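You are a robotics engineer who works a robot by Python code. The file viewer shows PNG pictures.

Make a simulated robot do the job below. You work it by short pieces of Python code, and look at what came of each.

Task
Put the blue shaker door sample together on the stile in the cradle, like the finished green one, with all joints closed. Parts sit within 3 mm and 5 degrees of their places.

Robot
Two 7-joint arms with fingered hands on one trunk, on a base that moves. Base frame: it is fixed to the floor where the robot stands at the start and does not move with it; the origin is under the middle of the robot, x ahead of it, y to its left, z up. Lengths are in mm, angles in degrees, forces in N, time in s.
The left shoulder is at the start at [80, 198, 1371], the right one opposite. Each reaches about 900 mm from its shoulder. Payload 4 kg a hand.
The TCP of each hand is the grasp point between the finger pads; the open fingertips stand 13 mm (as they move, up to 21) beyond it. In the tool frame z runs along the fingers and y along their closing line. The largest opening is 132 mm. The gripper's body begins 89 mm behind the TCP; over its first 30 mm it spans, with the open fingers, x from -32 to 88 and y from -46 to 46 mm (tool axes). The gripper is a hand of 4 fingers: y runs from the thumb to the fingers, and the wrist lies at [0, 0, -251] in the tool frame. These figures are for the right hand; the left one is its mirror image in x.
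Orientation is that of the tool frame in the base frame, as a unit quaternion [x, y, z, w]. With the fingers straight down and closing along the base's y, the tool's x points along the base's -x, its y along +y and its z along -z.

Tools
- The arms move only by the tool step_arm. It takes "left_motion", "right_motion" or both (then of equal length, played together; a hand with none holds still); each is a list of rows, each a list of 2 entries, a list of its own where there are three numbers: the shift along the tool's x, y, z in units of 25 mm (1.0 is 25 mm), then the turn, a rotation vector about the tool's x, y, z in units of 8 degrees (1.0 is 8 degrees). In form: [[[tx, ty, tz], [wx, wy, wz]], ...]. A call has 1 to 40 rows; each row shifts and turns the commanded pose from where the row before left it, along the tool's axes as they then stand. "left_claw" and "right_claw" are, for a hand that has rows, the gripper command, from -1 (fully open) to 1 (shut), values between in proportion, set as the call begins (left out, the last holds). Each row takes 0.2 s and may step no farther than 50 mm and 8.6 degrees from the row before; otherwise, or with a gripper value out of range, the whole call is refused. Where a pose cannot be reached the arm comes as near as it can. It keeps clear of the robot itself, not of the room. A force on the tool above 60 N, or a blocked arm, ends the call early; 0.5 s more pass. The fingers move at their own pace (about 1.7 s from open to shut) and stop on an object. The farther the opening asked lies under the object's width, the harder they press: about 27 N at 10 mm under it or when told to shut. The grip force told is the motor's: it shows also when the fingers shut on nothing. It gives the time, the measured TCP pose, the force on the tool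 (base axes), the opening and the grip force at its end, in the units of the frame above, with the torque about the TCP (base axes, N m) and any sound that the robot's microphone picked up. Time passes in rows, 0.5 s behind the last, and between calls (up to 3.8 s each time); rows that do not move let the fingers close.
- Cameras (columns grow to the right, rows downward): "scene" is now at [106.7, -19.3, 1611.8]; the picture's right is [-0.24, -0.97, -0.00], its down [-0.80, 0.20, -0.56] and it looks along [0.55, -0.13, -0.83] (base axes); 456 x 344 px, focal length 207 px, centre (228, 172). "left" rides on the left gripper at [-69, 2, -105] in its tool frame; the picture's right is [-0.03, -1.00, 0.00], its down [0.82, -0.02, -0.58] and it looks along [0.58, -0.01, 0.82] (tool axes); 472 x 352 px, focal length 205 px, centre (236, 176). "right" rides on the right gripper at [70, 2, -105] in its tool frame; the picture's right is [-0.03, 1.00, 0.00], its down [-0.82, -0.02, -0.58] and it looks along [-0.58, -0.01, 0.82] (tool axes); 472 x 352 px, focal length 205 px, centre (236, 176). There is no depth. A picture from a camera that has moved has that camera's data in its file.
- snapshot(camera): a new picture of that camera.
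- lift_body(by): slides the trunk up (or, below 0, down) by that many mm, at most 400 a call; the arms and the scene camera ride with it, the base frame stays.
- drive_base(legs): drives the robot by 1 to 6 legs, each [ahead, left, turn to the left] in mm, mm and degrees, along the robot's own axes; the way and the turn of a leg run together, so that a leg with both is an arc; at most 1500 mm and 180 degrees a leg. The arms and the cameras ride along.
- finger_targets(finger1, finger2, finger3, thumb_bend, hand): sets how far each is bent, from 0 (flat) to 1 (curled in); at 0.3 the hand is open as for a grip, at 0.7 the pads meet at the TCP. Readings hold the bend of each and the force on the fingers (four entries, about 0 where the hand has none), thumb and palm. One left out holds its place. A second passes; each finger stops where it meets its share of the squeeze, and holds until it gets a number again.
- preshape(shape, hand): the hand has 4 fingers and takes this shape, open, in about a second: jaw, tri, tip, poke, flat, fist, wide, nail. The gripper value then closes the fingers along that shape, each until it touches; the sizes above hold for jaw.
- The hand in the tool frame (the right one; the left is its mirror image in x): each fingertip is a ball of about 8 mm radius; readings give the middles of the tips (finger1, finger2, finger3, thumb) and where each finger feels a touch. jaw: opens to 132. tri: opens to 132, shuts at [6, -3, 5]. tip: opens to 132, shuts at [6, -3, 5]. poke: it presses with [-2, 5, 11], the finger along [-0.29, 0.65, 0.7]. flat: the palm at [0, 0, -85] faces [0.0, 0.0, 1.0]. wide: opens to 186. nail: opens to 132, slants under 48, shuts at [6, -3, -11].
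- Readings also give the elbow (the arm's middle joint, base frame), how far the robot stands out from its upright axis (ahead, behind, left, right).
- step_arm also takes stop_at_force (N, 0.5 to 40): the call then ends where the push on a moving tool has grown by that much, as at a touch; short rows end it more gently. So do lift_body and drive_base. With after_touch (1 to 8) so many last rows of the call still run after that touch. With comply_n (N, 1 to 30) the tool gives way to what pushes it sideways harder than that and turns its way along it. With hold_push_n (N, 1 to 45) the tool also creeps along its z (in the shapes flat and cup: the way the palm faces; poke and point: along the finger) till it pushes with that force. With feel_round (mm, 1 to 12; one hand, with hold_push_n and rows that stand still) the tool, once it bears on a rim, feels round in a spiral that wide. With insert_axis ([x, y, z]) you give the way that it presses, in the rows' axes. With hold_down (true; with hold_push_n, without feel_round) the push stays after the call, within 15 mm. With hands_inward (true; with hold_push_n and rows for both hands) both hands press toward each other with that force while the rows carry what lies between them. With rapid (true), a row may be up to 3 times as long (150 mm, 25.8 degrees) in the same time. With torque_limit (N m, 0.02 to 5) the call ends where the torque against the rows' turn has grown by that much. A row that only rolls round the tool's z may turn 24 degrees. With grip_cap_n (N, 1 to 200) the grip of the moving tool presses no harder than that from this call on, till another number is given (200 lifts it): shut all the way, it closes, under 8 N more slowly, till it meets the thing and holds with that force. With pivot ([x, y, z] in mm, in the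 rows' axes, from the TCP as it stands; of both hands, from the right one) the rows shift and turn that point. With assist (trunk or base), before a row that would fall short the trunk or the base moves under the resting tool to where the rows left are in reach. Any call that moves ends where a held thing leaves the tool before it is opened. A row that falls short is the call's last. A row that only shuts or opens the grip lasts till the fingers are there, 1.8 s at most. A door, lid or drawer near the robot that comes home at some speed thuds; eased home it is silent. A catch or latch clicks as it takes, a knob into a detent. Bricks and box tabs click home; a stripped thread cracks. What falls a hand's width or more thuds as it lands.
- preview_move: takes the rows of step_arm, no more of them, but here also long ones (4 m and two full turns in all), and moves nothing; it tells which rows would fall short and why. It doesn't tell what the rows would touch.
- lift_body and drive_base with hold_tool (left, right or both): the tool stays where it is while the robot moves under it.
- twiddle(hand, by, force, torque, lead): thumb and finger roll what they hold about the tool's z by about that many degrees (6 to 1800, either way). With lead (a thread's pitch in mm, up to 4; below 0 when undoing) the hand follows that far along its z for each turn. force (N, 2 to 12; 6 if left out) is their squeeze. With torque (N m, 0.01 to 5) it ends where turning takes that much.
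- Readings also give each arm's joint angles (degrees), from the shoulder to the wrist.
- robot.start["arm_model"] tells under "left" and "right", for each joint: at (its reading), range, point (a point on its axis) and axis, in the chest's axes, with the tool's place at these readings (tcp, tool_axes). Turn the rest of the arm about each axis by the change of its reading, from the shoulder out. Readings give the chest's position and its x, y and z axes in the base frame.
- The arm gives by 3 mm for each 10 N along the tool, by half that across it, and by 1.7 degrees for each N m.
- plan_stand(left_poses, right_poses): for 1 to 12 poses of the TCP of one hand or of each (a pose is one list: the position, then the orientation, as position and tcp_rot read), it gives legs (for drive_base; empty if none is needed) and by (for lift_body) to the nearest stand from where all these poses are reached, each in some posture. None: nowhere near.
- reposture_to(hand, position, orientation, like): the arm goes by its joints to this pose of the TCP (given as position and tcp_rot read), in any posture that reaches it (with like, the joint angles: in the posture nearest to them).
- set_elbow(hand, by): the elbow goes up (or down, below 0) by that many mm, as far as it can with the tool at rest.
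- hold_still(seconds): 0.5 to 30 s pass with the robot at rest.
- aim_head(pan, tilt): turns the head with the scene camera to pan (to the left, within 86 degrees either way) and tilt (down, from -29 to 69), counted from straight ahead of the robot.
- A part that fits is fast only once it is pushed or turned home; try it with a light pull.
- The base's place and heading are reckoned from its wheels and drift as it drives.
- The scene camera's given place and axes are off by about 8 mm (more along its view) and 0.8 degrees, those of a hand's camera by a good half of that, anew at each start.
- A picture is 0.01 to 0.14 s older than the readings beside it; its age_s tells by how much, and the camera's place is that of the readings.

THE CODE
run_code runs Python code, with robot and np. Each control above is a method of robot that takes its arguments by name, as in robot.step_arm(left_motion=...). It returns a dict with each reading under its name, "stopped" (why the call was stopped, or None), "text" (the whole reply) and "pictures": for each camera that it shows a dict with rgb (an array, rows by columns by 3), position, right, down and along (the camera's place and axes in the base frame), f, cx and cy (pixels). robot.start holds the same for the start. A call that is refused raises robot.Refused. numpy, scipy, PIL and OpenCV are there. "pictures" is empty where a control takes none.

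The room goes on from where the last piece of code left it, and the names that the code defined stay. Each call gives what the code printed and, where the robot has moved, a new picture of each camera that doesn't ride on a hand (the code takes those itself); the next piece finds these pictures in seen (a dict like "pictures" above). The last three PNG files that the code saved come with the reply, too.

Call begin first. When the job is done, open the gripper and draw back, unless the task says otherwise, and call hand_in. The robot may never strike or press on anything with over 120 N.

Request:
begin()

```text
The code runs in /workdir/runs/start0.
t: 0.0
left_position: [385.9, 36.3, 946.4]
left_tcp_rot: [0.0, 1.0, 0.0, 0.0]
left_force: [0.4, 0.1, 0.4]
left_moment: [0.01, -0.01, -0.01]
left_opening: 132.0
left_grasp_force: 0.0
left_shape: jaw
left_bend: [0.3, 0.3, 0.3, 0.3]
left_finger forces: [0.1, 0.0, 0.0, 0.1, 0.0, 0.1]
left_fingertips: [[-18.2, 74.2, 5.6], [17.8, 74.2, 4.9], [18.2, -73.7, 5.6], [-17.8, -73.6, 4.5]]
left_joint angles: [-27.7, -22.1, 54.3, 84.5, 110.3, 159.0, -132.0]
left_elbow: [128.6, 171.3, 1091.8]
right_position: [324.3, -364.4, 946.6]
right_tcp_rot: [0.001, 1.0, 0.0, 0.0]
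right_force: [0.1, 0.3, 0.6]
right_moment: [-0.05, -0.01, 0.0]
right_opening: 132.0
right_grasp_force: 0.0
right_shape: jaw
right_bend: [0.3, 0.3, 0.3, 0.3]
right_finger forces: [0.0, 0.0, 0.0, 0.1, 0.1, 0.0]
right_fingertips: [[18.3, 74.0, 5.1], [-17.9, 74.3, 4.7], [-18.4, -74.2, 5.0], [17.8, -74.3, 5.0]]
right_joint angles: [34.4, -40.3, 67.6, 86.0, 118.8, 149.2, -5.6]
right_elbow: [80.4, -196.6, 1109.1]
trunk travel left (down, up): [-781.0, 59.0]
robot x, y, heading: [3.0, -1.4, 0.0]
stands out: [482.0, 275.0, 303.0, 448.0]
chest position: [1.7, -0.7, 1370.9]
chest axes: [[1.0, 0.0, -0.0011], [0.0, 1.0, 0.0006], [0.0011, -0.0006, 1.0]]
head pan, tilt: [-13.8, 55.8]
at 0 s; pictures: scene
```

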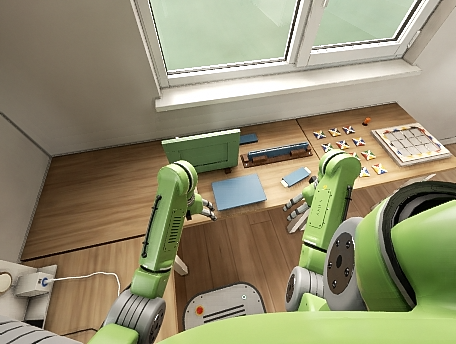

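```python
from PIL import Image
import json
print(robot.start.keys())
print({k:v for k,v in robot.start.items() if k not in ('pictures','text')})
def save(p,name,s=2,crop=None):
    im=Image.fromarray(p['rgb'])
    if crop: im=im.crop(crop)
    im=im.resize((int(im.width*s),int(im.height*s)),Image.LANCZOS); im.save(name)
p=robot.start['pictures']['scene']
print({k:v for k,v in p.items() if k!='rgb'})
save(p,'s.png',4,(140,100,380,240))
l=robot.snapshot(camera='left'); r=robot.snapshot(camera='right')
print(l.keys())
save(l['pictures']['left'],'l.png');save(r['pictures']['right'],'r.png')
```

```text
dict_keys(['stopped', 'text', 't', 'left_position', 'left_tcp_rot', 'left_force', 'left_moment', 'left_opening', 'left_grasp_force', 'left_shape', 'left_bend', 'left_finger forces', 'left_fingertips', 'left_joint angles', 'left_elbow', 'right_position', 'right_tcp_rot', 'right_force', 'right_moment', 'right_opening', 'right_grasp_force', 'right_shape', 'right_bend', 'right_finger forces', 'right_fingertips', 'right_joint angles', 'right_elbow', 'trunk travel left (down, up)', 'robot x, y, heading', 'stands out', 'chest position', 'chest axes', 'head pan, tilt', 'pictures', 'arm_model'])
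{'stopped': None, 't': 0.0, 'left_position': [385.9, 36.3, 946.4], 'left_tcp_rot': [0.0, 1.0, 0.0, 0.0], 'left_force': [0.4, 0.1, 0.4], 'left_moment': [0.01, -0.01, -0.01], 'left_opening': 132.0, 'left_grasp_force': 0.0, 'left_shape': 'jaw', 'left_bend': [0.3, 0.3, 0.3, 0.3], 'left_finger forces': [0.1, 0.0, 0.0, 0.1, 0.0, 0.1], 'left_fingertips': [[-18.2, 74.2, 5.6], [17.8, 74.2, 4.9], [18.2, -73.7, 5.6], [-17.8, -73.6, 4.5]], 'left_joint angles': [-27.7, -22.1, 54.3, 84.5, 110.3, 159.0, -132.0], 'left_elbow': [128.6, 171.3, 1091.8], 'right_position': [324.3, -364.4, 946.6], 'right_tcp_rot': [0.001, 1.0, 0.0, 0.0], 'right_force': [0.1, 0.3, 0.6], 'right_moment': [-0.05, -0.01, 0.0], 'right_opening': 132.0, 'right_grasp_force': 0.0, 'right_shape': 'jaw', 'right_bend': [0.3, 0.3, 0.3, 0.3], 'right_finger forces': [0.0, 0.0, 0.0, 0.1, 0.1, 0.0], 'right_fingertips': [[18.3, 74.0, 5.1], [-17.9, 74.3, 4.7], [-18.4, -74.2, 5.0], [17.8, -74.3, 5.0]], 'right_joint angles': [34.4, -40.3, 67.6, 86.0, 118.8, 149.2, -5.6], 'right_elbow': [80.4, -196.6, 1109.1], 'trunk travel left (down, up)': [-781.0, 59.0], 'robot x, y, heading': [3.0, -1.4, 0.0], 'stands out': [482.0, 275.0, 303.0, 448.0], 'chest position': [1.7, -0.7, 1370.9], 'chest axes': [[1.0, 0.0, -0.0011], [0.0, 1.0, 0.0006], [0.0011, -0.0006, 1.0]], 'head pan, tilt': [-13.8, 55.8], 'arm_model': {'left': {'at': [-27.69, -22.13, 54.33, 84.55, 110.3, 159.04, -132.01], 'range': [[-107.0, 107.0], [-66.0, 124.0], [-26.0, 95.0], [2.0, 147.0], [-164.0, 164.0], [-164.0, 164.0], [-172.0, 172.0]], 'point': [[78.4, 198.4, 100.2], [78.5, 198.3, 0.1], [22.6, 227.6, -155.5], [129.0, 171.8, -278.3], [220.6, 123.8, -266.4], [384.5, 37.7, -172.8], [384.6, 37.7, -242.8]], 'axis': [[-0.0011, 0.0006, 1.0], [-0.4647, -0.8855, 0.0], [-0.4647, -0.8855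, 0.0], [-0.4647, -0.8855, 0.0], [-0.7902, 0.4147, -0.4512], [-0.5801, 0.6438, 0.4991], [-0.0011, 0.0007, 1.0]], 'slides': [False, False, False, False, False, False, False], 'tcp': [384.8, 37.6, -424.1], 'tool_axes': [[-1.0, 0.0, -0.0011], [0.0, 1.0, -0.0007], [0.0011, -0.0007, -1.0]]}, 'right': {'at': [34.45, -40.32, 67.65, 85.95, 118.85, 149.25, -5.59], 'range': [[-107.0, 107.0], [-66.0, 124.0], [-26.0, 95.0], [2.0, 147.0], [-164.0, 164.0], [-164.0, 164.0], [-172.0, 172.0]], 'point': [[78.4, -196.7, 100.4], [78.5, -196.7, 0.3], [-11.0, -135.3, -127.8], [79.1, -197.1, -260.4], [164.8, -255.9, -254.7], [321.9, -363.7, -172.5], [322.1, -363.7, -242.5]], 'axis': [[0.0011, -0.0006, -1.0], [-0.5656, -0.8247, -0.0001], [-0.5656, -0.8247, -0.0001], [-0.5656, -0.8247, -0.0001], [0.7571, -0.5193, 0.3964], [0.863, -0.0852, -0.4981], [0.0024, -0.0006, -1.0]], 'slides': [False, False, False, False, False, False, False], 'tcp': [322.5, -363.8, -423.8], 'tool_axes': [[-1.0, 0.0006, -0.0024], [0.0006, 1.0, -0.0006], [0.0024, -0.0006, -1.0]]}}}
{'position': array([ 106.7,  -19.3, 1611.8]), 'right': array([-2.382e-01, -9.712e-01, -3.000e-04]), 'down': array([-0.8036,  0.1972, -0.5616]), 'along': array([ 0.5455, -0.1335, -0.8274]), 'f': 206.8, 'cx': 228.0, 'cy': 172.0, 'age_s': 0.1}
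dict_keys(['stopped', 'text', 'taken', 'pictures'])
at 0 s; pictures: s.png, l.png, r.png
```

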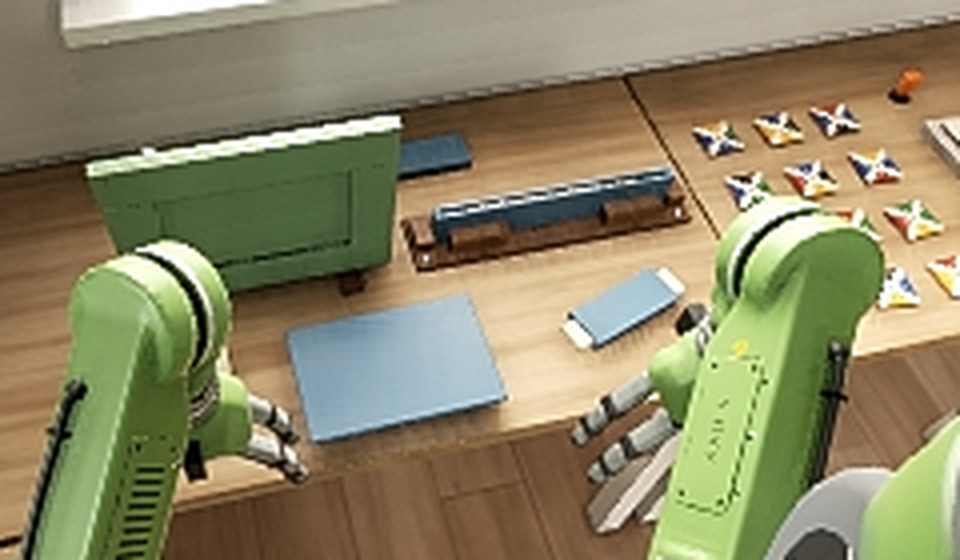

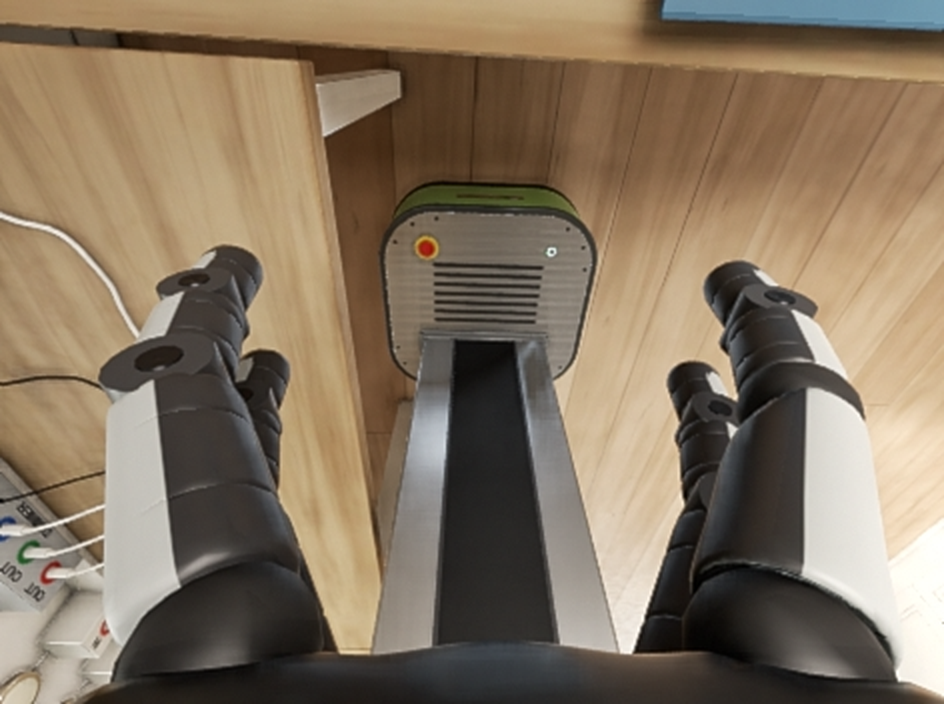

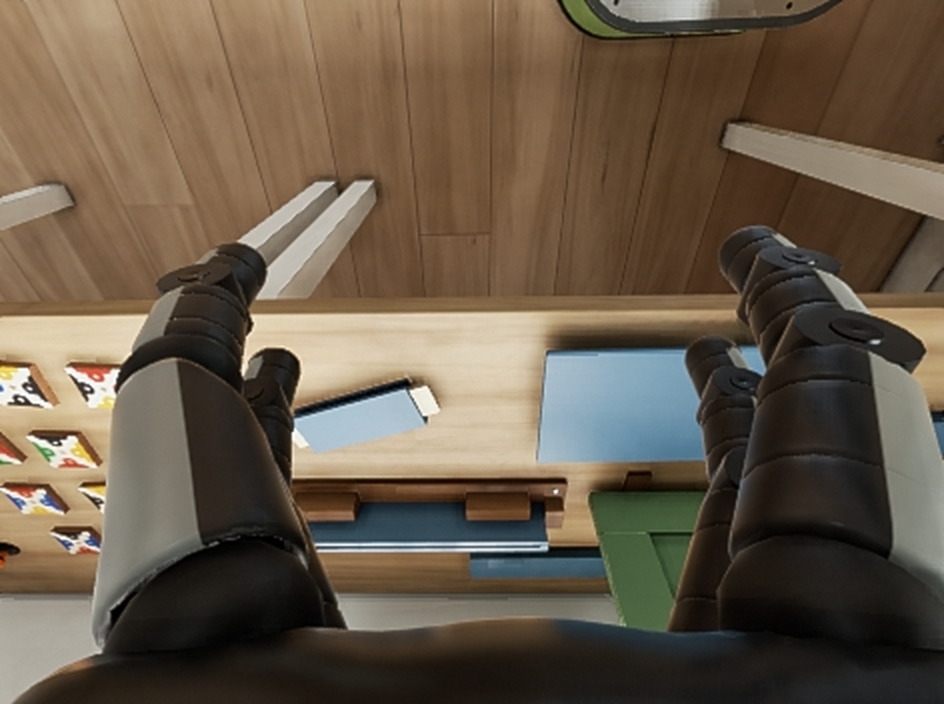

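```python
from scipy.spatial.transform import Rotation as Rot
import cv2
np.set_printoptions(precision=1,suppress=True,linewidth=150)
def ray(p,u,v):
    d=np.array(p['along'])+np.array(p['right'])*(u-p['cx'])/p['f']+np.array(p['down'])*(v-p['cy'])/p['f']
    return np.array(p['position'],float),d/np.linalg.norm(d)
def onz(p,u,v,z):
    o,d=ray(p,u,v); return o+d*(z-o[2])/d[2]
def onplane(p,u,v,p0,n):
    o,d=ray(p,u,v); return o+d*np.dot(np.array(p0)-o,n)/np.dot(d,n)
def tri(obs):
    A=np.zeros((3,3));b=np.zeros(3)
    for p,u,v in obs:
        o,d=ray(p,u,v);M=np.eye(3)-np.outer(d,d);A+=M;b+=M@o
    X=np.linalg.solve(A,b)
    res=[np.linalg.norm(np.cross(X-ray(*ob)[0],ray(*ob)[1])) for ob in obs]
    return X,np.array(res)
def proj(p,X):
    d=np.array(X,float)-p['position']; z=d@p['along']
    return np.array([p['cx']+p['f']*(d@p['right'])/z,p['cy']+p['f']*(d@p['down'])/z]).T
S0=p; R0=r['pictures']['right']; L0=l['pictures']['left']
print({k:v for k,v in R0.items() if k!='rgb'})
# panel corners right-near, right-far
print(tri([(S0,140+507/4,100+398/4),(R0,546/2,350/2)]))
print(tri([(S0,140+468/4,100+296/4),(R0,538/2,460/2)]))
for n,uv in dict(p1=(288,332),p2=(468,296),p3=(507,398),p4=(312,441),r1=(563,325),r2=(590,348),r3=(685,288),r4=(660,268),c1=(420,270),c2=(690,220),b1=(470,165)).items():
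    print(n,onz(S0,140+uv[0]/4,100+uv[1]/4,760))
```

```text
{'position': array([ 254.7, -364.3, 1050.5]), 'right': array([0., 1., 0.]), 'down': array([ 0.8, -0. ,  0.6]), 'along': array([ 0.6, -0. , -0.8]), 'f': 205.0, 'cx': 236.0, 'cy': 176.0, 'age_s': 0.08}
(array([ 488.1, -300.1,  727.4]), array([4.9, 4.9]))
(array([ 634.6, -298.8,  736.1]), array([2.6, 2.6]))
p1 [624.6 -66.9 760. ]
p2 [ 622.5 -293.2  760. ]
p3 [ 478.7 -292.4  760. ]
p4 [480.2 -65.1 760. ]
r1 [ 555.1 -391.4  760. ]
r2 [ 517.5 -410.4  760. ]
r3 [ 569.5 -559.2  760. ]
r4 [ 605.1 -542.4  760. ]
c1 [ 674.5 -246.7  760. ]
c2 [ 667.3 -615.1  760. ]
b1 [ 829.2 -364.4  760. ]
at 0 s; pictures: none, as the robot has not moved
```

```python
ST={'last':robot.start}
def upd(r):
    ST['last']=r; return r
def pose(h,r=None):
    r=r or ST['last']; return np.array(r[h+'_position'],float),Rot.from_quat(r[h+'_tcp_rot'])
def mkrows(p0,R0_,p1,R1,step=25,astep=6,n=None):
    p0=np.array(p0,float);p1=np.array(p1,float)
    rv=(R0_.inv()*R1).as_rotvec()
    if n is None: n=int(max(1,np.ceil(np.linalg.norm(p1-p0)/step),np.ceil(np.degrees(np.linalg.norm(rv))/astep)))
    rows=[];Rc=R0_
    for i in range(n):
        t=Rc.inv().apply((p1-p0)/n)/25
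        rows.append([t.tolist(),(np.degrees(rv)/n/8).tolist()])
        Rc=Rc*Rot.from_rotvec(rv/n)
    return rows
def brief(r,h):
    p,R=pose(h,r)
    print(f"t={r['t']} {h} p={p} q={np.round(R.as_quat(),3).tolist()} F={r[h+'_force']} M={r[h+'_moment']} open={r[h+'_opening']} g={r[h+'_grasp_force']} stop={r['stopped']}")
def move(h,p=None,R=None,step=25,astep=6,claw=None,tail=0,quiet=False,**kw):
    p0,R0_=pose(h)
    if p is None:p=p0
    if R is None:R=R0_
    rows=mkrows(p0,R0_,p,R,step,astep)+[[[0,0,0],[0,0,0]]]*tail
    while rows:
        a={h+'_motion':rows[:40]};rows=rows[40:]
        if claw is not None:a[h+'_claw']=claw
        r=upd(robot.step_arm(**a,**kw))
        if r['stopped']:break
    if not quiet: brief(r,h)
    return r
def prev(h,p,R,step=25,astep=6):
    p0,R0_=pose(h)
    rows=mkrows(p0,R0_,p,R,step,astep)
    if len(rows)>40: rows=mkrows(p0,R0_,p,R,n=40)
    return robot.preview_move(**{h+'_motion':rows})['text']
def snap(c,name=None,s=2,crop=None):
    p=robot.snapshot(camera=c)['pictures'][c]
    if name: save(p,name,s,crop)
    return p
DOWN=Rot.from_quat([0,1,0,0])
def Rz(a):return Rot.from_euler('z',a,degrees=True)
def Ry(a):return Rot.from_euler('y',a,degrees=True)
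def Rx(a):return Rot.from_euler('x',a,degrees=True)
print(prev('left',[350,400,1050],DOWN))
print(prev('right',[300,-520,1050],DOWN))
```

```text
left hand would fall short: row 9, 10, 11, 12, 13, 14, 15, 16 (row 9: the arm would meet the robot's body; short by 12.0 mm and 0.0 degrees; the last pose is in reach with the trunk moved by 50.0 mm; with assist the robot looks for a place from which the rows are in reach)
left fingertips at the last pose, as now bent (base frame): [[369.0, 474.0, 1045.0], [333.0, 474.0, 1045.0], [333.0, 326.0, 1045.0], [369.0, 326.0, 1045.0]]
every row is in reach
right fingertips at the last pose, as now bent (base frame): [[281.0, -446.0, 1045.0], [317.0, -446.0, 1045.0], [317.0, -594.0, 1045.0], [281.0, -594.0, 1045.0]]
at 0 s; pictures: scene
```

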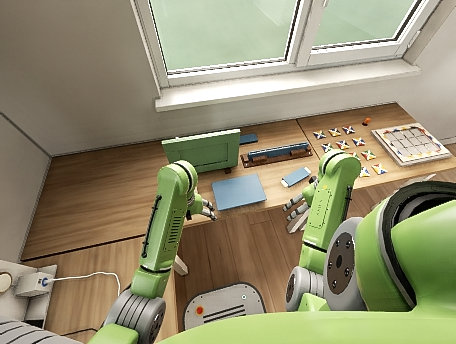

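```python
print(prev('left',[400,420,980],DOWN))
print(prev('right',[320,-580,1000],DOWN))
```

```text
left hand would fall short: row 16 (row 16: joint 3, 7 at its end (1 is at the shoulder); short by 8.0 mm and 0.0 degrees; another posture of the arm reaches the last pose; with assist the robot looks for a place from which the rows are in reach)
left fingertips at the last pose, as now bent (base frame): [[418.0, 495.0, 975.0], [382.0, 495.0, 975.0], [382.0, 347.0, 975.0], [418.0, 347.0, 975.0]]
every row is in reach
right fingertips at the last pose, as now bent (base frame): [[301.0, -506.0, 995.0], [337.0, -506.0, 995.0], [337.0, -654.0, 995.0], [301.0, -654.0, 995.0]]
at 0 s; pictures: scene
```

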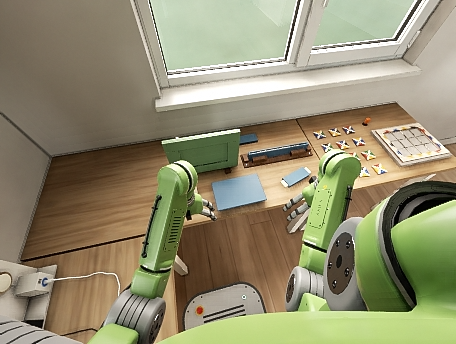

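```python
move('left',[420,330,980],DOWN,step=35)
move('right',[320,-560,1000],DOWN,step=35)
r=upd(robot.aim_head(pan=-14,tilt=52))
S1=snap('scene','s.png',4,(100,100,360,260))
```

```text
t=2.9 left p=[421.8 328.9 979.3] q=[0.0, 1.0, 0.0, 0.0] F=[-0.5, 0.1, 0.0] M=[0.02, 0.0, -0.02] open=132.0 g=0.0 stop=None
t=5.3 right p=[ 318.6 -560.6 1002. ] q=[-0.001, 1.0, -0.001, 0.003] F=[-0.7, 0.0, 0.1] M=[-0.02, -0.01, 0.03] open=132.0 g=0.1 stop=None
at 6 s; pictures: scene, s.png
```

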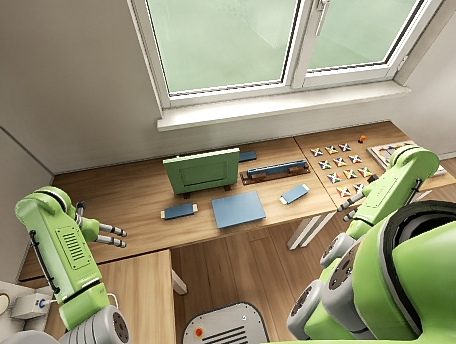

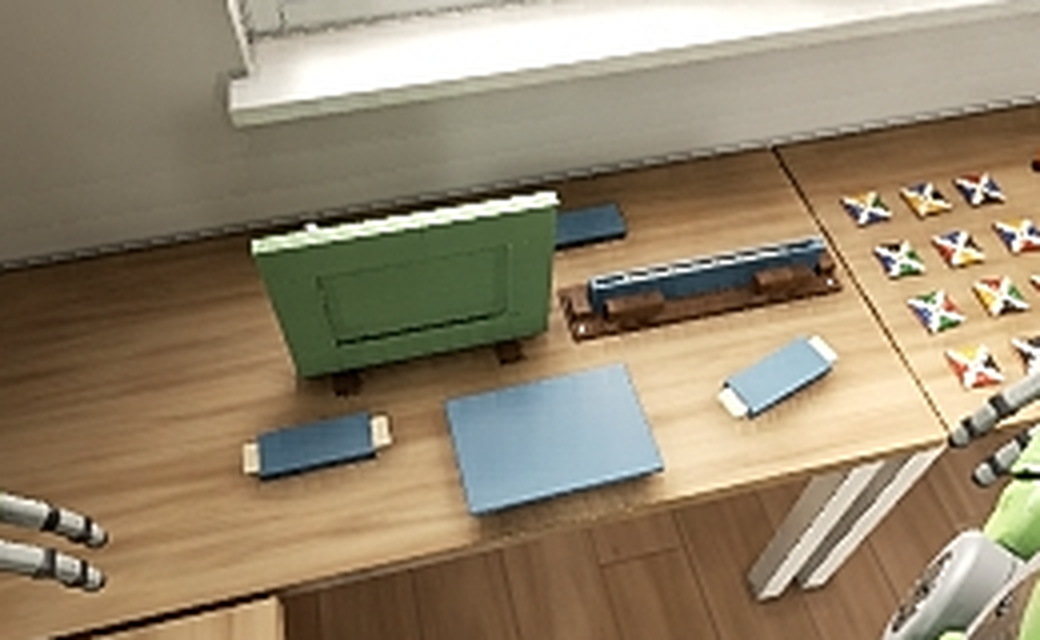

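```python
def s4(u,v):return (100+u/4,100+v/4)
for n,uv in dict(gbl=(298,378),gbr=(547,332),rl1=(245,475),rl2=(390,445),rr1=(735,418),rr2=(838,358),c1=(577,340),c2=(842,290),b1=(627,236),b2=(620,205),tedge=(280,595),tedge2=(945,440),wall=(775,148),wall2=(0,268)).items():
    print(n,onz(S1,*s4(*uv),725))
gb=onz(S1,*s4(298,378),735)
print(onplane(S1,*s4(253,252),gb,[1,0,0]),onplane(S1,*s4(558,205),gb,[1,0,0]))
print(onplane(S1,*s4(230,110),[850,0,0],[1,0,0]))
print(prev('right',[480,-430,950],DOWN))
```

```text
gbl [728.5 111.4 725. ]
gbr [ 720.5 -220.7  725. ]
rl1 [607.2 184.6 725. ]
rl2 [604.6  10.6 725. ]
rr1 [ 537.4 -413.9  725. ]
rr2 [ 587.7 -581.4  725. ]
c1 [ 698.2 -256.2  725. ]
c2 [ 689.7 -640.9  725. ]
b1 [ 858.4 -381.3  725. ]
b2 [ 920.7 -391.4  725. ]
tedge [454.5 154.5 725. ]
tedge2 [ 446.7 -651.8  725. ]
wall [ 980.8 -675.2  725. ]
wall2 [1017.3  509.3  725. ]
[721.7 106.5 982.4] [ 721.7 -225.4  969.1]
[ 850.   103.  1066.7]
every row is in reach
right fingertips at the last pose, as now bent (base frame): [[460.0, -355.0, 944.0], [496.0, -355.0, 944.0], [497.0, -503.0, 944.0], [461.0, -503.0, 944.0]]
at 6 s; pictures: scene
```

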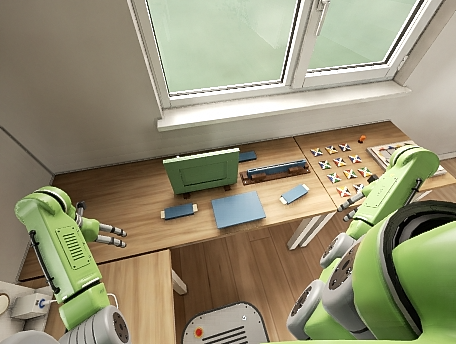

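```python
def saveR(p,name,s=2,crop=None):
    im=Image.fromarray(p['rgb'])
    if crop: im=im.crop(crop)
    im=im.resize((int(im.width*s),int(im.height*s)),Image.LANCZOS); im.save(name)
move('right',[520,-440,940],DOWN,step=35)
R1=snap('right','r1.png',2.5)
r=upd(robot.preshape(shape='wide',hand='right'))
R2=snap('right','r2.png',2.5)
```

```text
t=8.8 right p=[ 518.4 -440.   938.7] q=[0.001, 1.0, -0.001, -0.002] F=[-0.2, 0.1, 0.7] M=[-0.02, -0.01, -0.02] open=132.0 g=0.2 stop=None
at 10 s; pictures: scene, r1.png, r2.png
```

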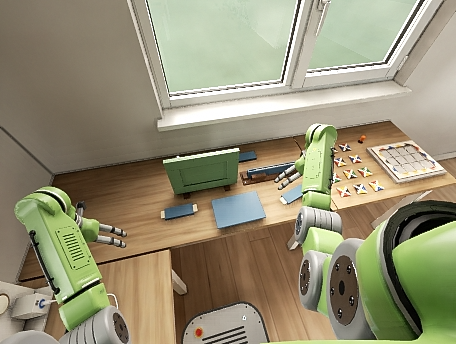

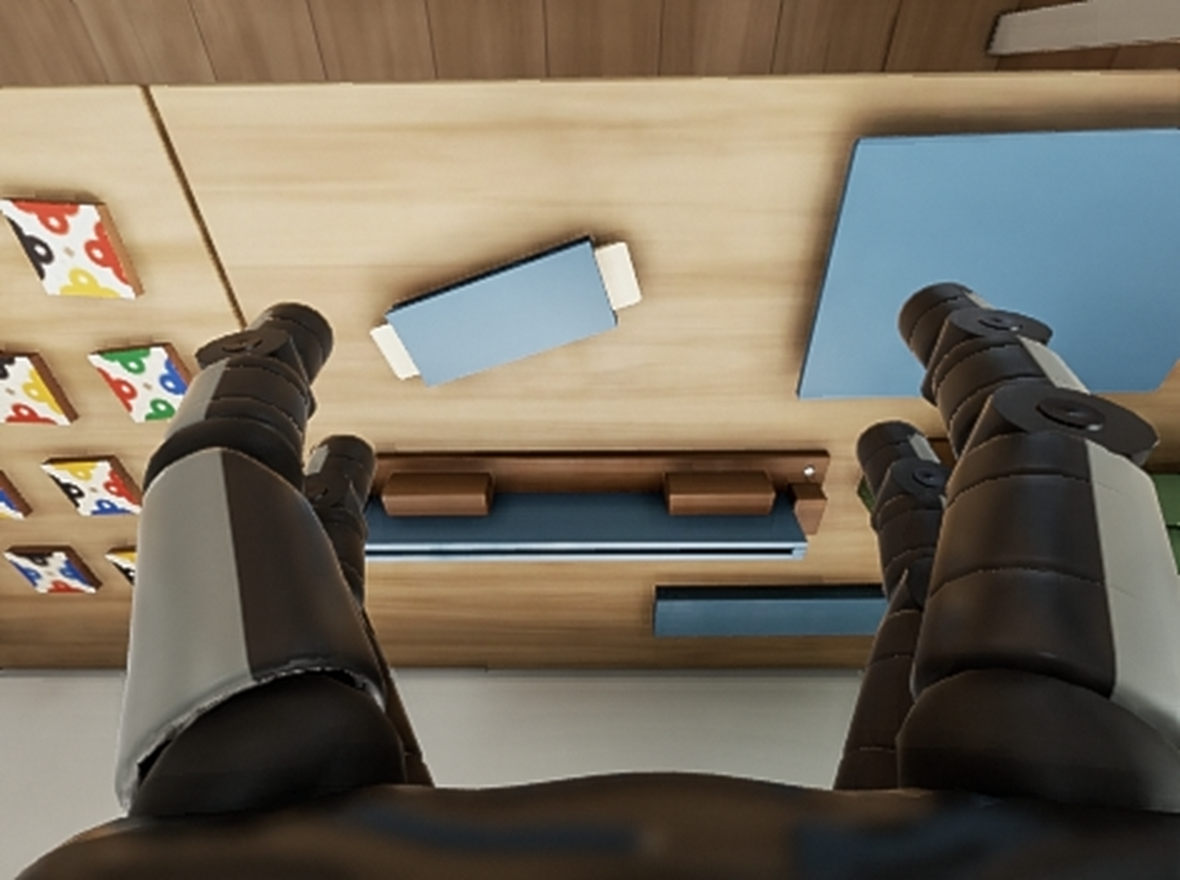

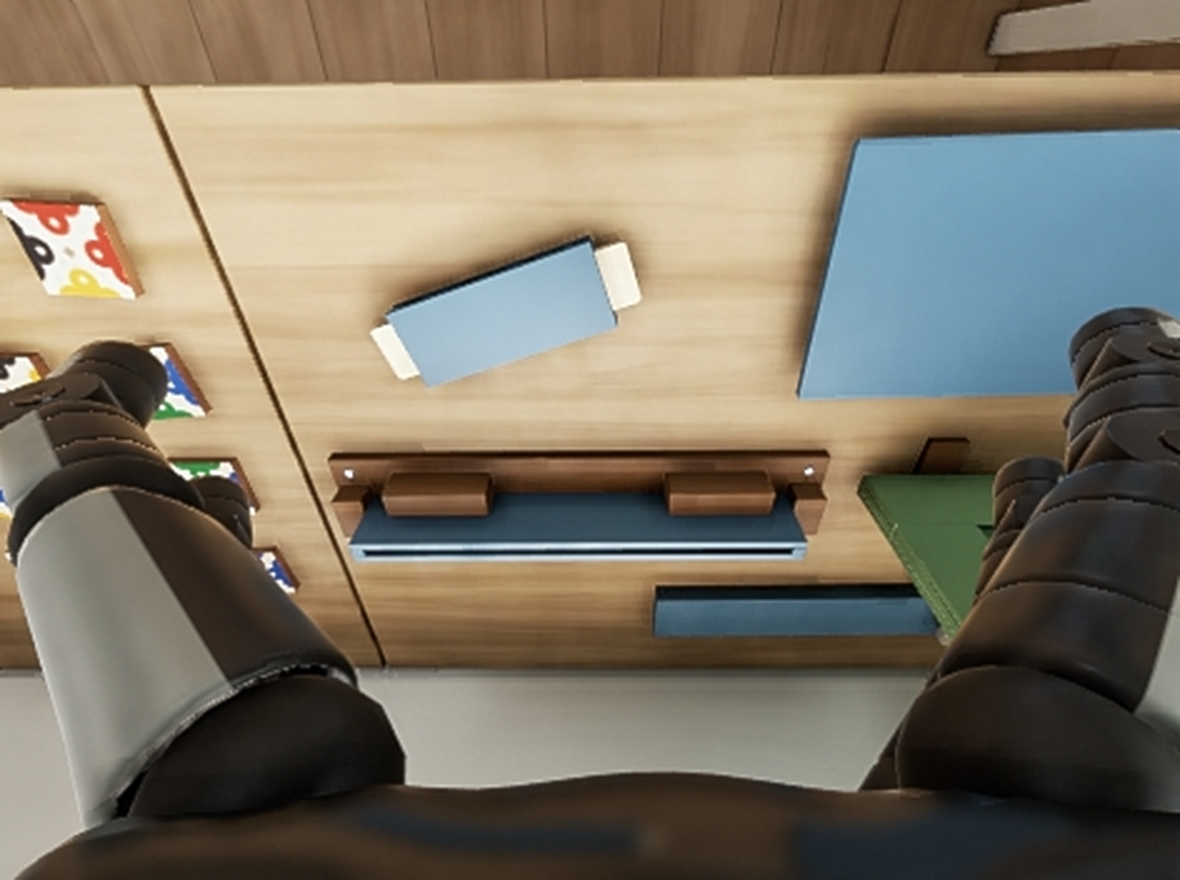

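```python
V={}
V['a']=(R2,pose('right'))
print(prev('right',[700,-440,900],DOWN))
print(prev('right',[740,-440,900],Ry(20)*DOWN))
```

```text
right hand would fall short: row 6, 7, 8 (row 6: the arm is stretched; short by 21.0 mm and 0.0 degrees; no clear posture reaches the last pose from here; it does with the base 100.0 mm ahead and 0.0 to the left and the trunk moved by -150.0; with assist the robot looks for a place from which the rows are in reach)
right fingertips at the last pose, as now bent (base frame): [[682.0, -338.0, 912.0], [718.0, -338.0, 912.0], [719.0, -540.0, 912.0], [683.0, -540.0, 914.0]]
right hand would fall short: row 5, 6, 7, 8, 9, 10 (row 5: the arm is stretched; short by 24.0 mm and 2.0 degrees; no clear posture reaches the last pose from here; it does with the base 300.0 mm ahead and 0.0 to the left; with assist the robot looks for a place from which the rows are in reach)
right fingertips at the last pose, as now bent (base frame): [[727.0, -338.0, 918.0], [761.0, -338.0, 905.0], [761.0, -540.0, 905.0], [728.0, -540.0, 919.0]]
at 10 s; pictures: scene
```

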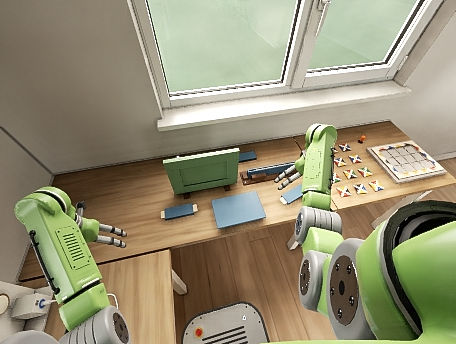

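```python
print({k:v for k,v in L0.items() if k!='rgb'})
for z in (0,):
  print('leftleg',onz(L0,400/2,72/2,z),onz(L0,400/2,98/2,z))
  print('R0 legs',onz(R0,725/2,125/2,z),onz(R0,725/2,148/2,z),onz(R0,375/2,182/2,z),onz(R0,340/2,182/2,z),onz(R0,315/2,182/2,z),onz(R0,70/2,190/2,z))
for z in (250,300,350):
  print(z,'base',onz(L0,490/2,212/2,z),onz(L0,382/2,270/2,z),onz(L0,597/2,270/2,z),'col',onz(L0,425/2,338/2,z),onz(L0,545/2,340/2,z))
print('left table',onz(L0,312/2,62/2,725),onz(L0,378/2,560/2,725))
print('base bottom front',onz(L0,490/2,183/2,30))
save(seen['scene'],'s.png',3,(100,200,380,344))
```

```text
{'position': array([ 454.8,   37.5, 1049.6]), 'right': array([ 0., -1., -0.]), 'down': array([-0.8, -0. ,  0.6]), 'along': array([-0.6, -0. , -0.8]), 'f': 205.0, 'cx': 236.0, 'cy': 176.0, 'age_s': 0.069}
leftleg [434.1 190.1   0. ] [387.2 193.7   0. ]
R0 legs [385.1 204.4   0. ] [432.5 220.    0. ] [ 486.  -604.6    0. ] [ 483.8 -689.5    0. ] [ 482.3 -750.1    0. ] [  485.2 -1354.6     0. ]
250 base [220.4  -2.3 250. ] [ 95.2 217.7 250. ] [ 106.4 -232.   250. ] col [-73.  134.7 250. ] [ -71.5 -145.7  250. ]
300 base [235.    0.2 300. ] [117.6 206.4 300. ] [ 128.2 -215.2  300. ] col [-40.  128.7 300. ] [ -38.6 -134.2  300. ]
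350 base [249.7   2.7 350. ] [140.1 195.1 350. ] [ 149.9 -198.3  350. ] col [ -7.  122.6 350. ] [  -5.7 -122.8  350. ]
left table [452.4 141.2 725. ] [-163.1  164.7  725. ]
base bottom front [223.3  -9.9  30. ]
at 10 s; pictures: s.png
```

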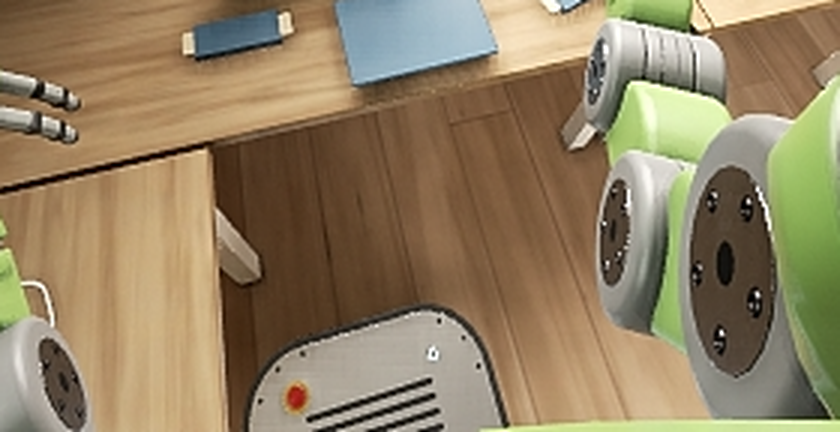

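```python
AM=robot.start['arm_model']
def chest(r=None):
    r=r or ST['last']; return np.array(r['chest position']),np.array(r['chest axes']).T
def fk(h,q,ch=None,all=False):
    m=AM[h]; R=np.eye(3); t=np.zeros(3); pts=[]
    for i in range(7):
        a=np.array(m['axis'][i]);a=a/np.linalg.norm(a);c=np.array(m['point'][i])
        pts.append(R@c+t)
        Ri=Rot.from_rotvec(a*np.radians(q[i]-m['at'][i])).as_matrix()
        t=R@(c-Ri@c)+t; R=R@Ri
    p=R@np.array(m['tcp'])+t; Rt=R@np.array(m['tool_axes']).T
    cp,cR=ch or chest()
    if all: return cp+cR@p,Rot.from_matrix(cR@Rt),np.array([cp+cR@x for x in pts])
    return cp+cR@p,Rot.from_matrix(cR@Rt)
for h in ('left','right'):
    r=ST['last'];p,R=fk(h,r[h+'_joint angles']);print(r[h+'_joint angles'],p,r[h+'_position'],np.round(R.as_quat(),3),r[h+'_tcp_rot'])
from scipy.optimize import least_squares
def ik(h,p,R,ch=None,q0=None,n=12,seed=0):
    rg=np.array(AM[h]['range']);rs=np.random.RandomState(seed);out=[]
    mid=rg.mean(1);half=(rg[:,1]-rg[:,0])/2
    for k in range(n):
        x0=np.clip(q0,rg[:,0]+1,rg[:,1]-1) if (q0 is not None and k==0) else rs.uniform(rg[:,0]+5,rg[:,1]-5)
        def f(q):
            pp,RR=fk(h,q,ch); return np.r_[pp-p,(R.inv()*RR).as_rotvec()*300,0.5*((q-mid)/half)**3]
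        s=least_squares(f,x0,bounds=(rg[:,0],rg[:,1]),max_nfev=60)
        if np.linalg.norm(s.fun[:6])<1.0 and not any(np.abs(s.x-o).max()<15 for o in out): out.append(s.x)
    return out
print(ST['last']['stands out'],ST['last']['chest position'])
print(prev('left',[300,250,960],DOWN))
print(prev('right',[330,-440,960],DOWN))
```

```text
[21.2, -27.6, 72.9, 66.3, 121.7, 145.6, -169.5] [420.6 329.3 980.1] [420.8, 329.2, 980.2] [ 0.  1.  0. -0.] [0.0, 1.0, 0.001, 0.0]
[28.9, 15.8, 32.3, 56.9, 130.9, 132.9, 12.1] [ 517.5 -439.   939.8] [518.0, -440.0, 938.8] [-0.  1. -0. -0.] [0.001, 1.0, -0.001, -0.002]
[573.0, 275.0, 412.0, 551.0] [3.4, -0.8, 1394.2]
left hand would fall short: row 4, 6 (row 4: the arm would meet the robot's body; short by 23.0 mm and 0.0 degrees; another posture of the arm reaches the last pose; with assist the robot looks for a place from which the rows are in reach)
left fingertips at the last pose, as now bent (base frame): [[317.0, 325.0, 955.0], [281.0, 325.0, 955.0], [281.0, 177.0, 955.0], [317.0, 177.0, 955.0]]
every row is in reach
right fingertips at the last pose, as now bent (base frame): [[312.0, -339.0, 972.0], [348.0, -339.0, 972.0], [349.0, -541.0, 971.0], [313.0, -541.0, 973.0]]
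at 10 s; pictures: scene
```

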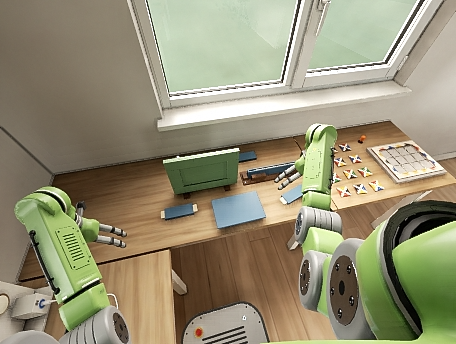

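```python
move('left',[420,280,960],Rz(90)*DOWN,astep=8)
move('left',[430,100,900],Rz(179)*DOWN,astep=8)
upd(robot.preshape(shape='wide',hand='left'))
L1=snap('left','l1.png',2.5)
print(ST['last']['left_joint angles'])
```

```text
t=13.2 left p=[419.4 282.7 959.9] q=[-0.706, 0.708, 0.0, 0.0] F=[-0.5, -0.4, -0.2] M=[0.0, 0.0, 0.0] open=132.0 g=0.1 stop=None
t=16.1 left p=[431.4  99.3 899.8] q=[1.0, -0.005, -0.001, -0.001] F=[0.6, 0.3, 1.0] M=[0.0, 0.01, 0.03] open=132.0 g=0.1 stop=None
[-15.7, -0.5, 11.8, 101.9, 119.1, 149.0, 43.9]
at 17 s; pictures: scene, l1.png
```

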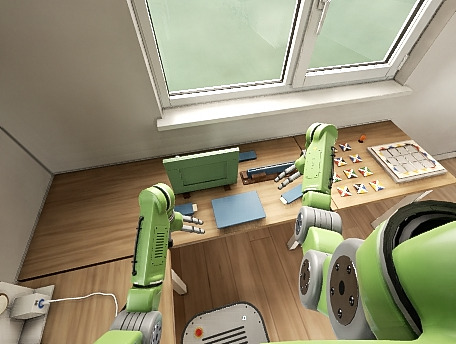

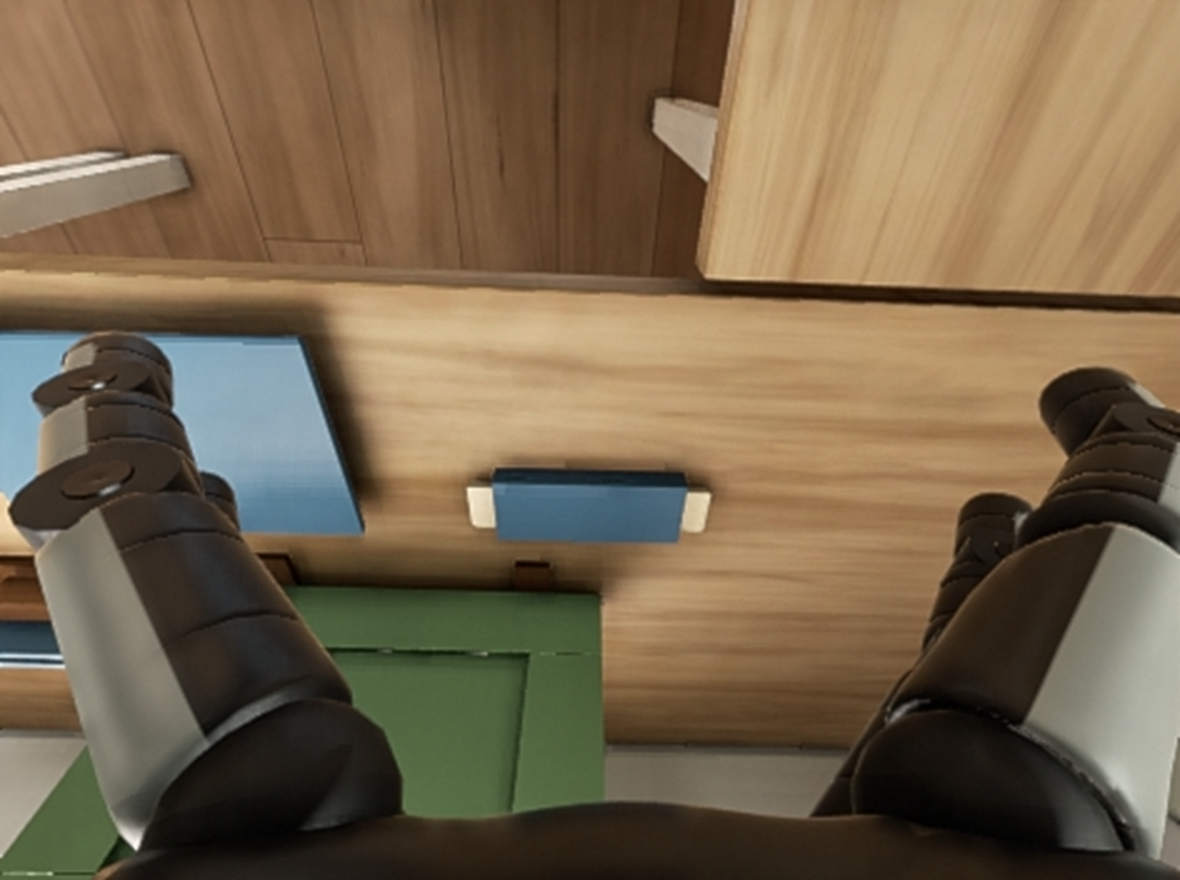

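```python
V['l1']=(L1,pose('left'))
save(L1,'a.png',8,(170,165,300,235))
LF=Rz(180)*DOWN
print(prev('left',[430,-20,790],Ry(-45)*LF))
```

```text
every row is in reach
left fingertips at the last pose, as now bent (base frame): [[410.0, -122.0, 785.0], [435.0, -122.0, 811.0], [435.0, 82.0, 810.0], [408.0, 81.0, 786.0]]
at 17 s; pictures: scene, a.png
```

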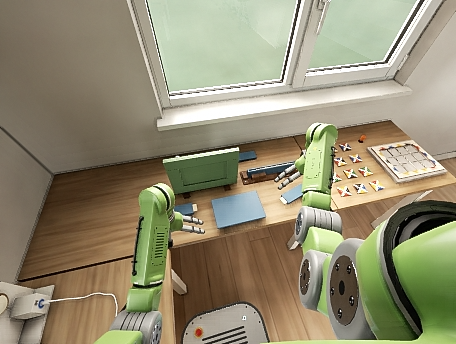

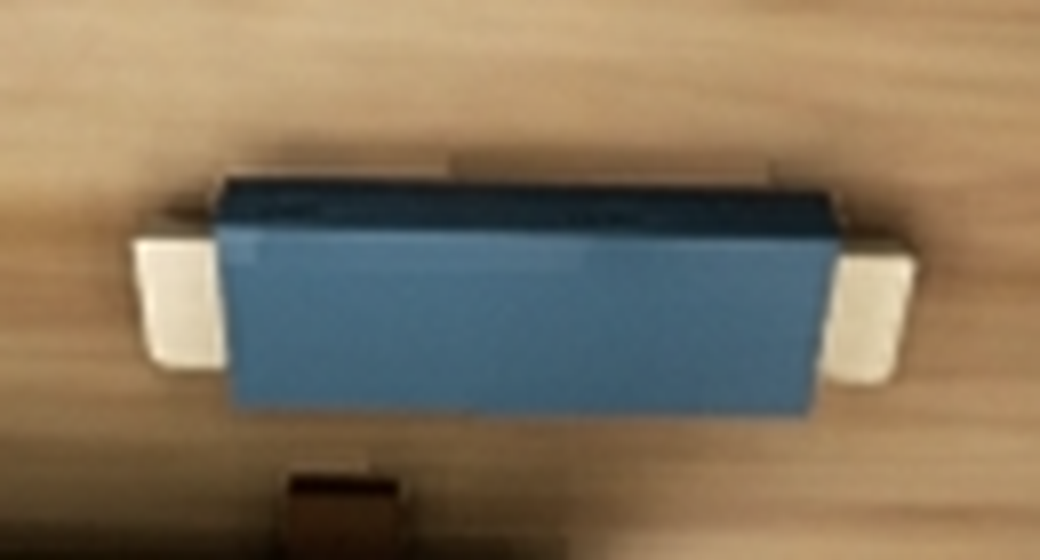

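```python
move('left',[430,-20,790],Ry(-45)*LF)
L2=snap('left','l2.png',2.5);V['l2']=(L2,pose('left'))
print(L2['position'])
```

```text
t=19.2 left p=[430.  -20.2 788.1] q=[0.924, 0.001, 0.383, 0.0] F=[0.2, 0.3, -0.1] M=[0.04, -0.03, 0.02] open=186.1 g=0.1 stop=None
[306.1 -23.4 813.1]
at 19 s; pictures: scene, l2.png
```

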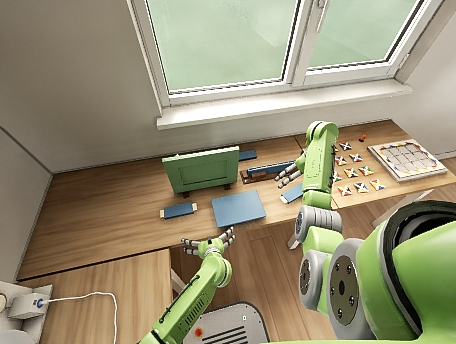

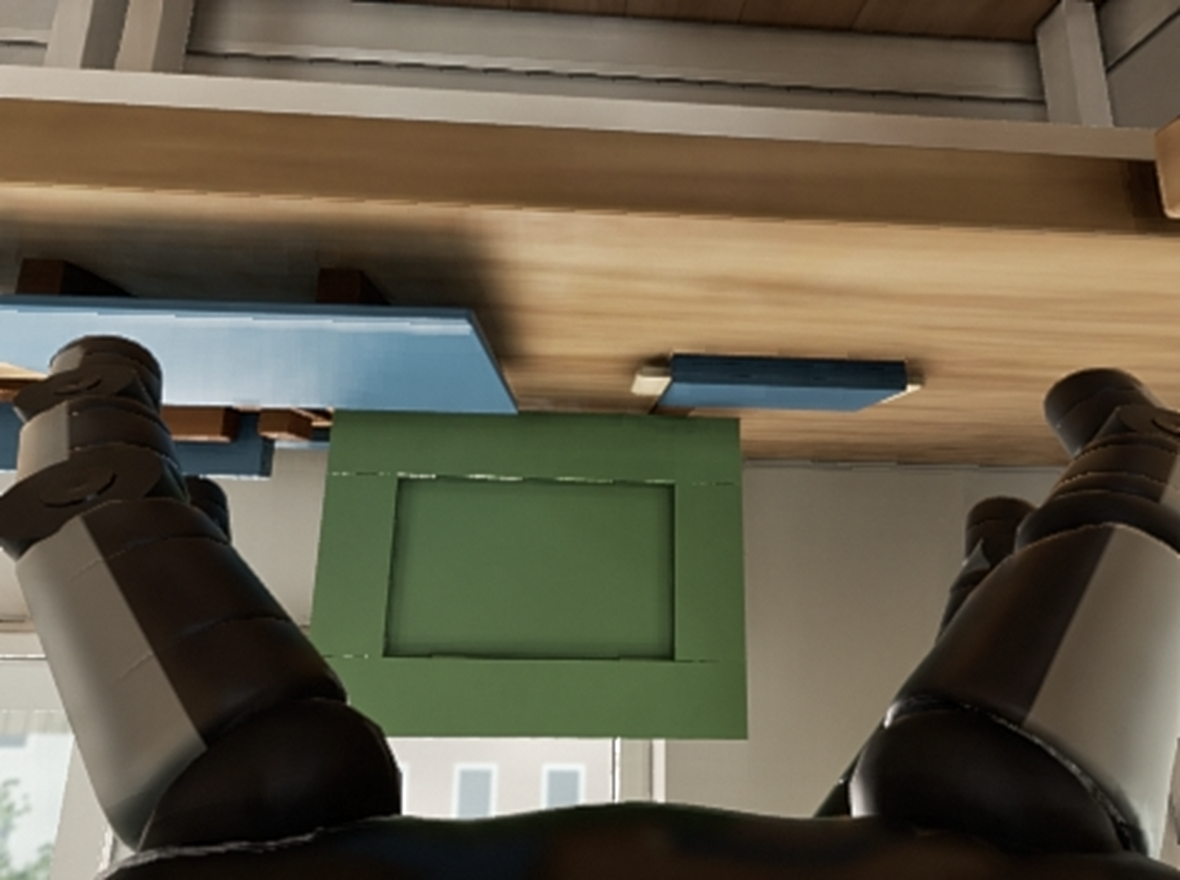

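```python
def zoom(p,name,crop,s=8,gamma=1.0,rot=False,grid=False):
    a=p['rgb'].astype(float)/255
    a=(a**gamma*255).astype(np.uint8)
    im=Image.fromarray(a).crop(crop); im=im.resize((int(im.width*s),int(im.height*s)),Image.BICUBIC)
    if rot: im=im.rotate(180)
    im.save(name)
zoom(L2,'a.png',(245,125,380,180),8,0.5)
move('left',[540,60,800],Ry(-35)*LF)
L3=snap('left','l3.png',2.5);V['l3']=(L3,pose('left'))
print(L3['position'])
```

```text
t=20.8 left p=[541.7  61.4 801.9] q=[0.954, -0.002, 0.301, 0.002] F=[-0.7, -0.1, -0.4] M=[0.0, 0.01, 0.01] open=186.1 g=0.1 stop=None
[423.8  60.2 846.7]
at 21 s; pictures: scene, a.png, l3.png
```

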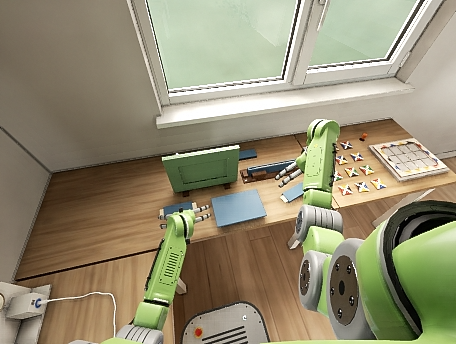

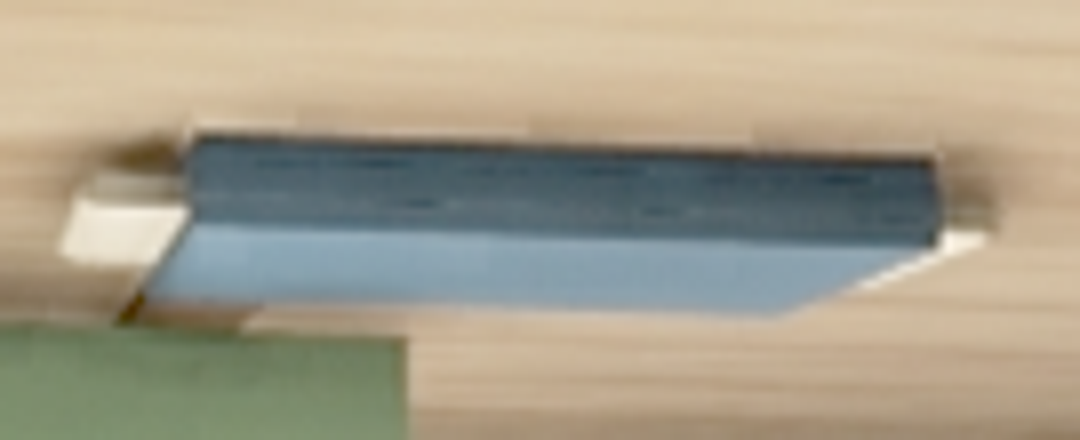

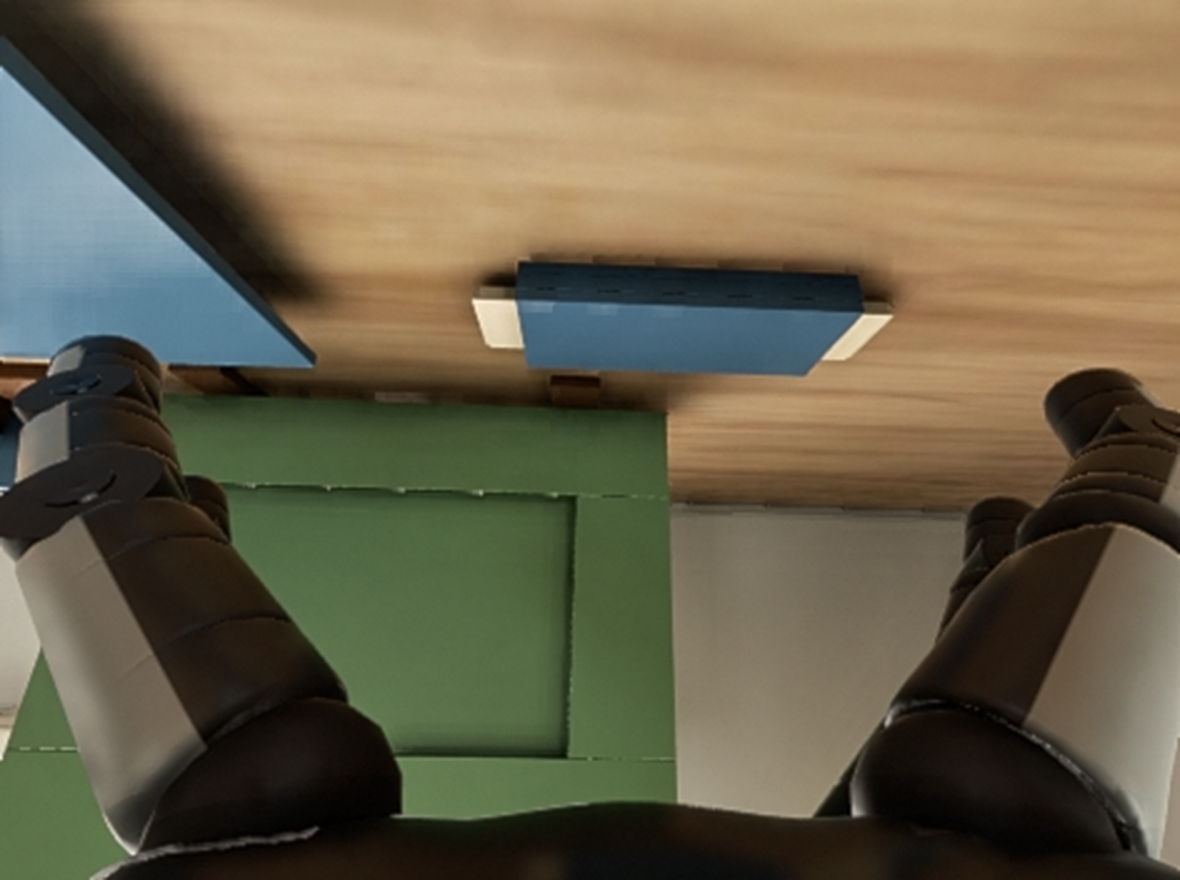

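```python
zoom(L3,'a.png',(180,90,370,165),6,0.6)
print(prev('left',[570,95,850],LF))
move('left',[570,95,850],LF)
L4=snap('left','l4.png',2.5);V['l4']=(L4,pose('left'))
print(L4['position'])
```

```text
every row is in reach
left fingertips at the last pose, as now bent (base frame): [[551.0, -9.0, 862.0], [587.0, -8.0, 862.0], [587.0, 196.0, 863.0], [551.0, 194.0, 863.0]]
t=22.5 left p=[568.2  93.9 850.9] q=[1.0, 0.001, 0.002, 0.0] F=[0.5, 0.3, -0.2] M=[0.0, 0.01, -0.02] open=186.1 g=0.2 stop=None
[497.2  93.4 954.2]
at 22 s; pictures: scene, a.png, l4.png
```

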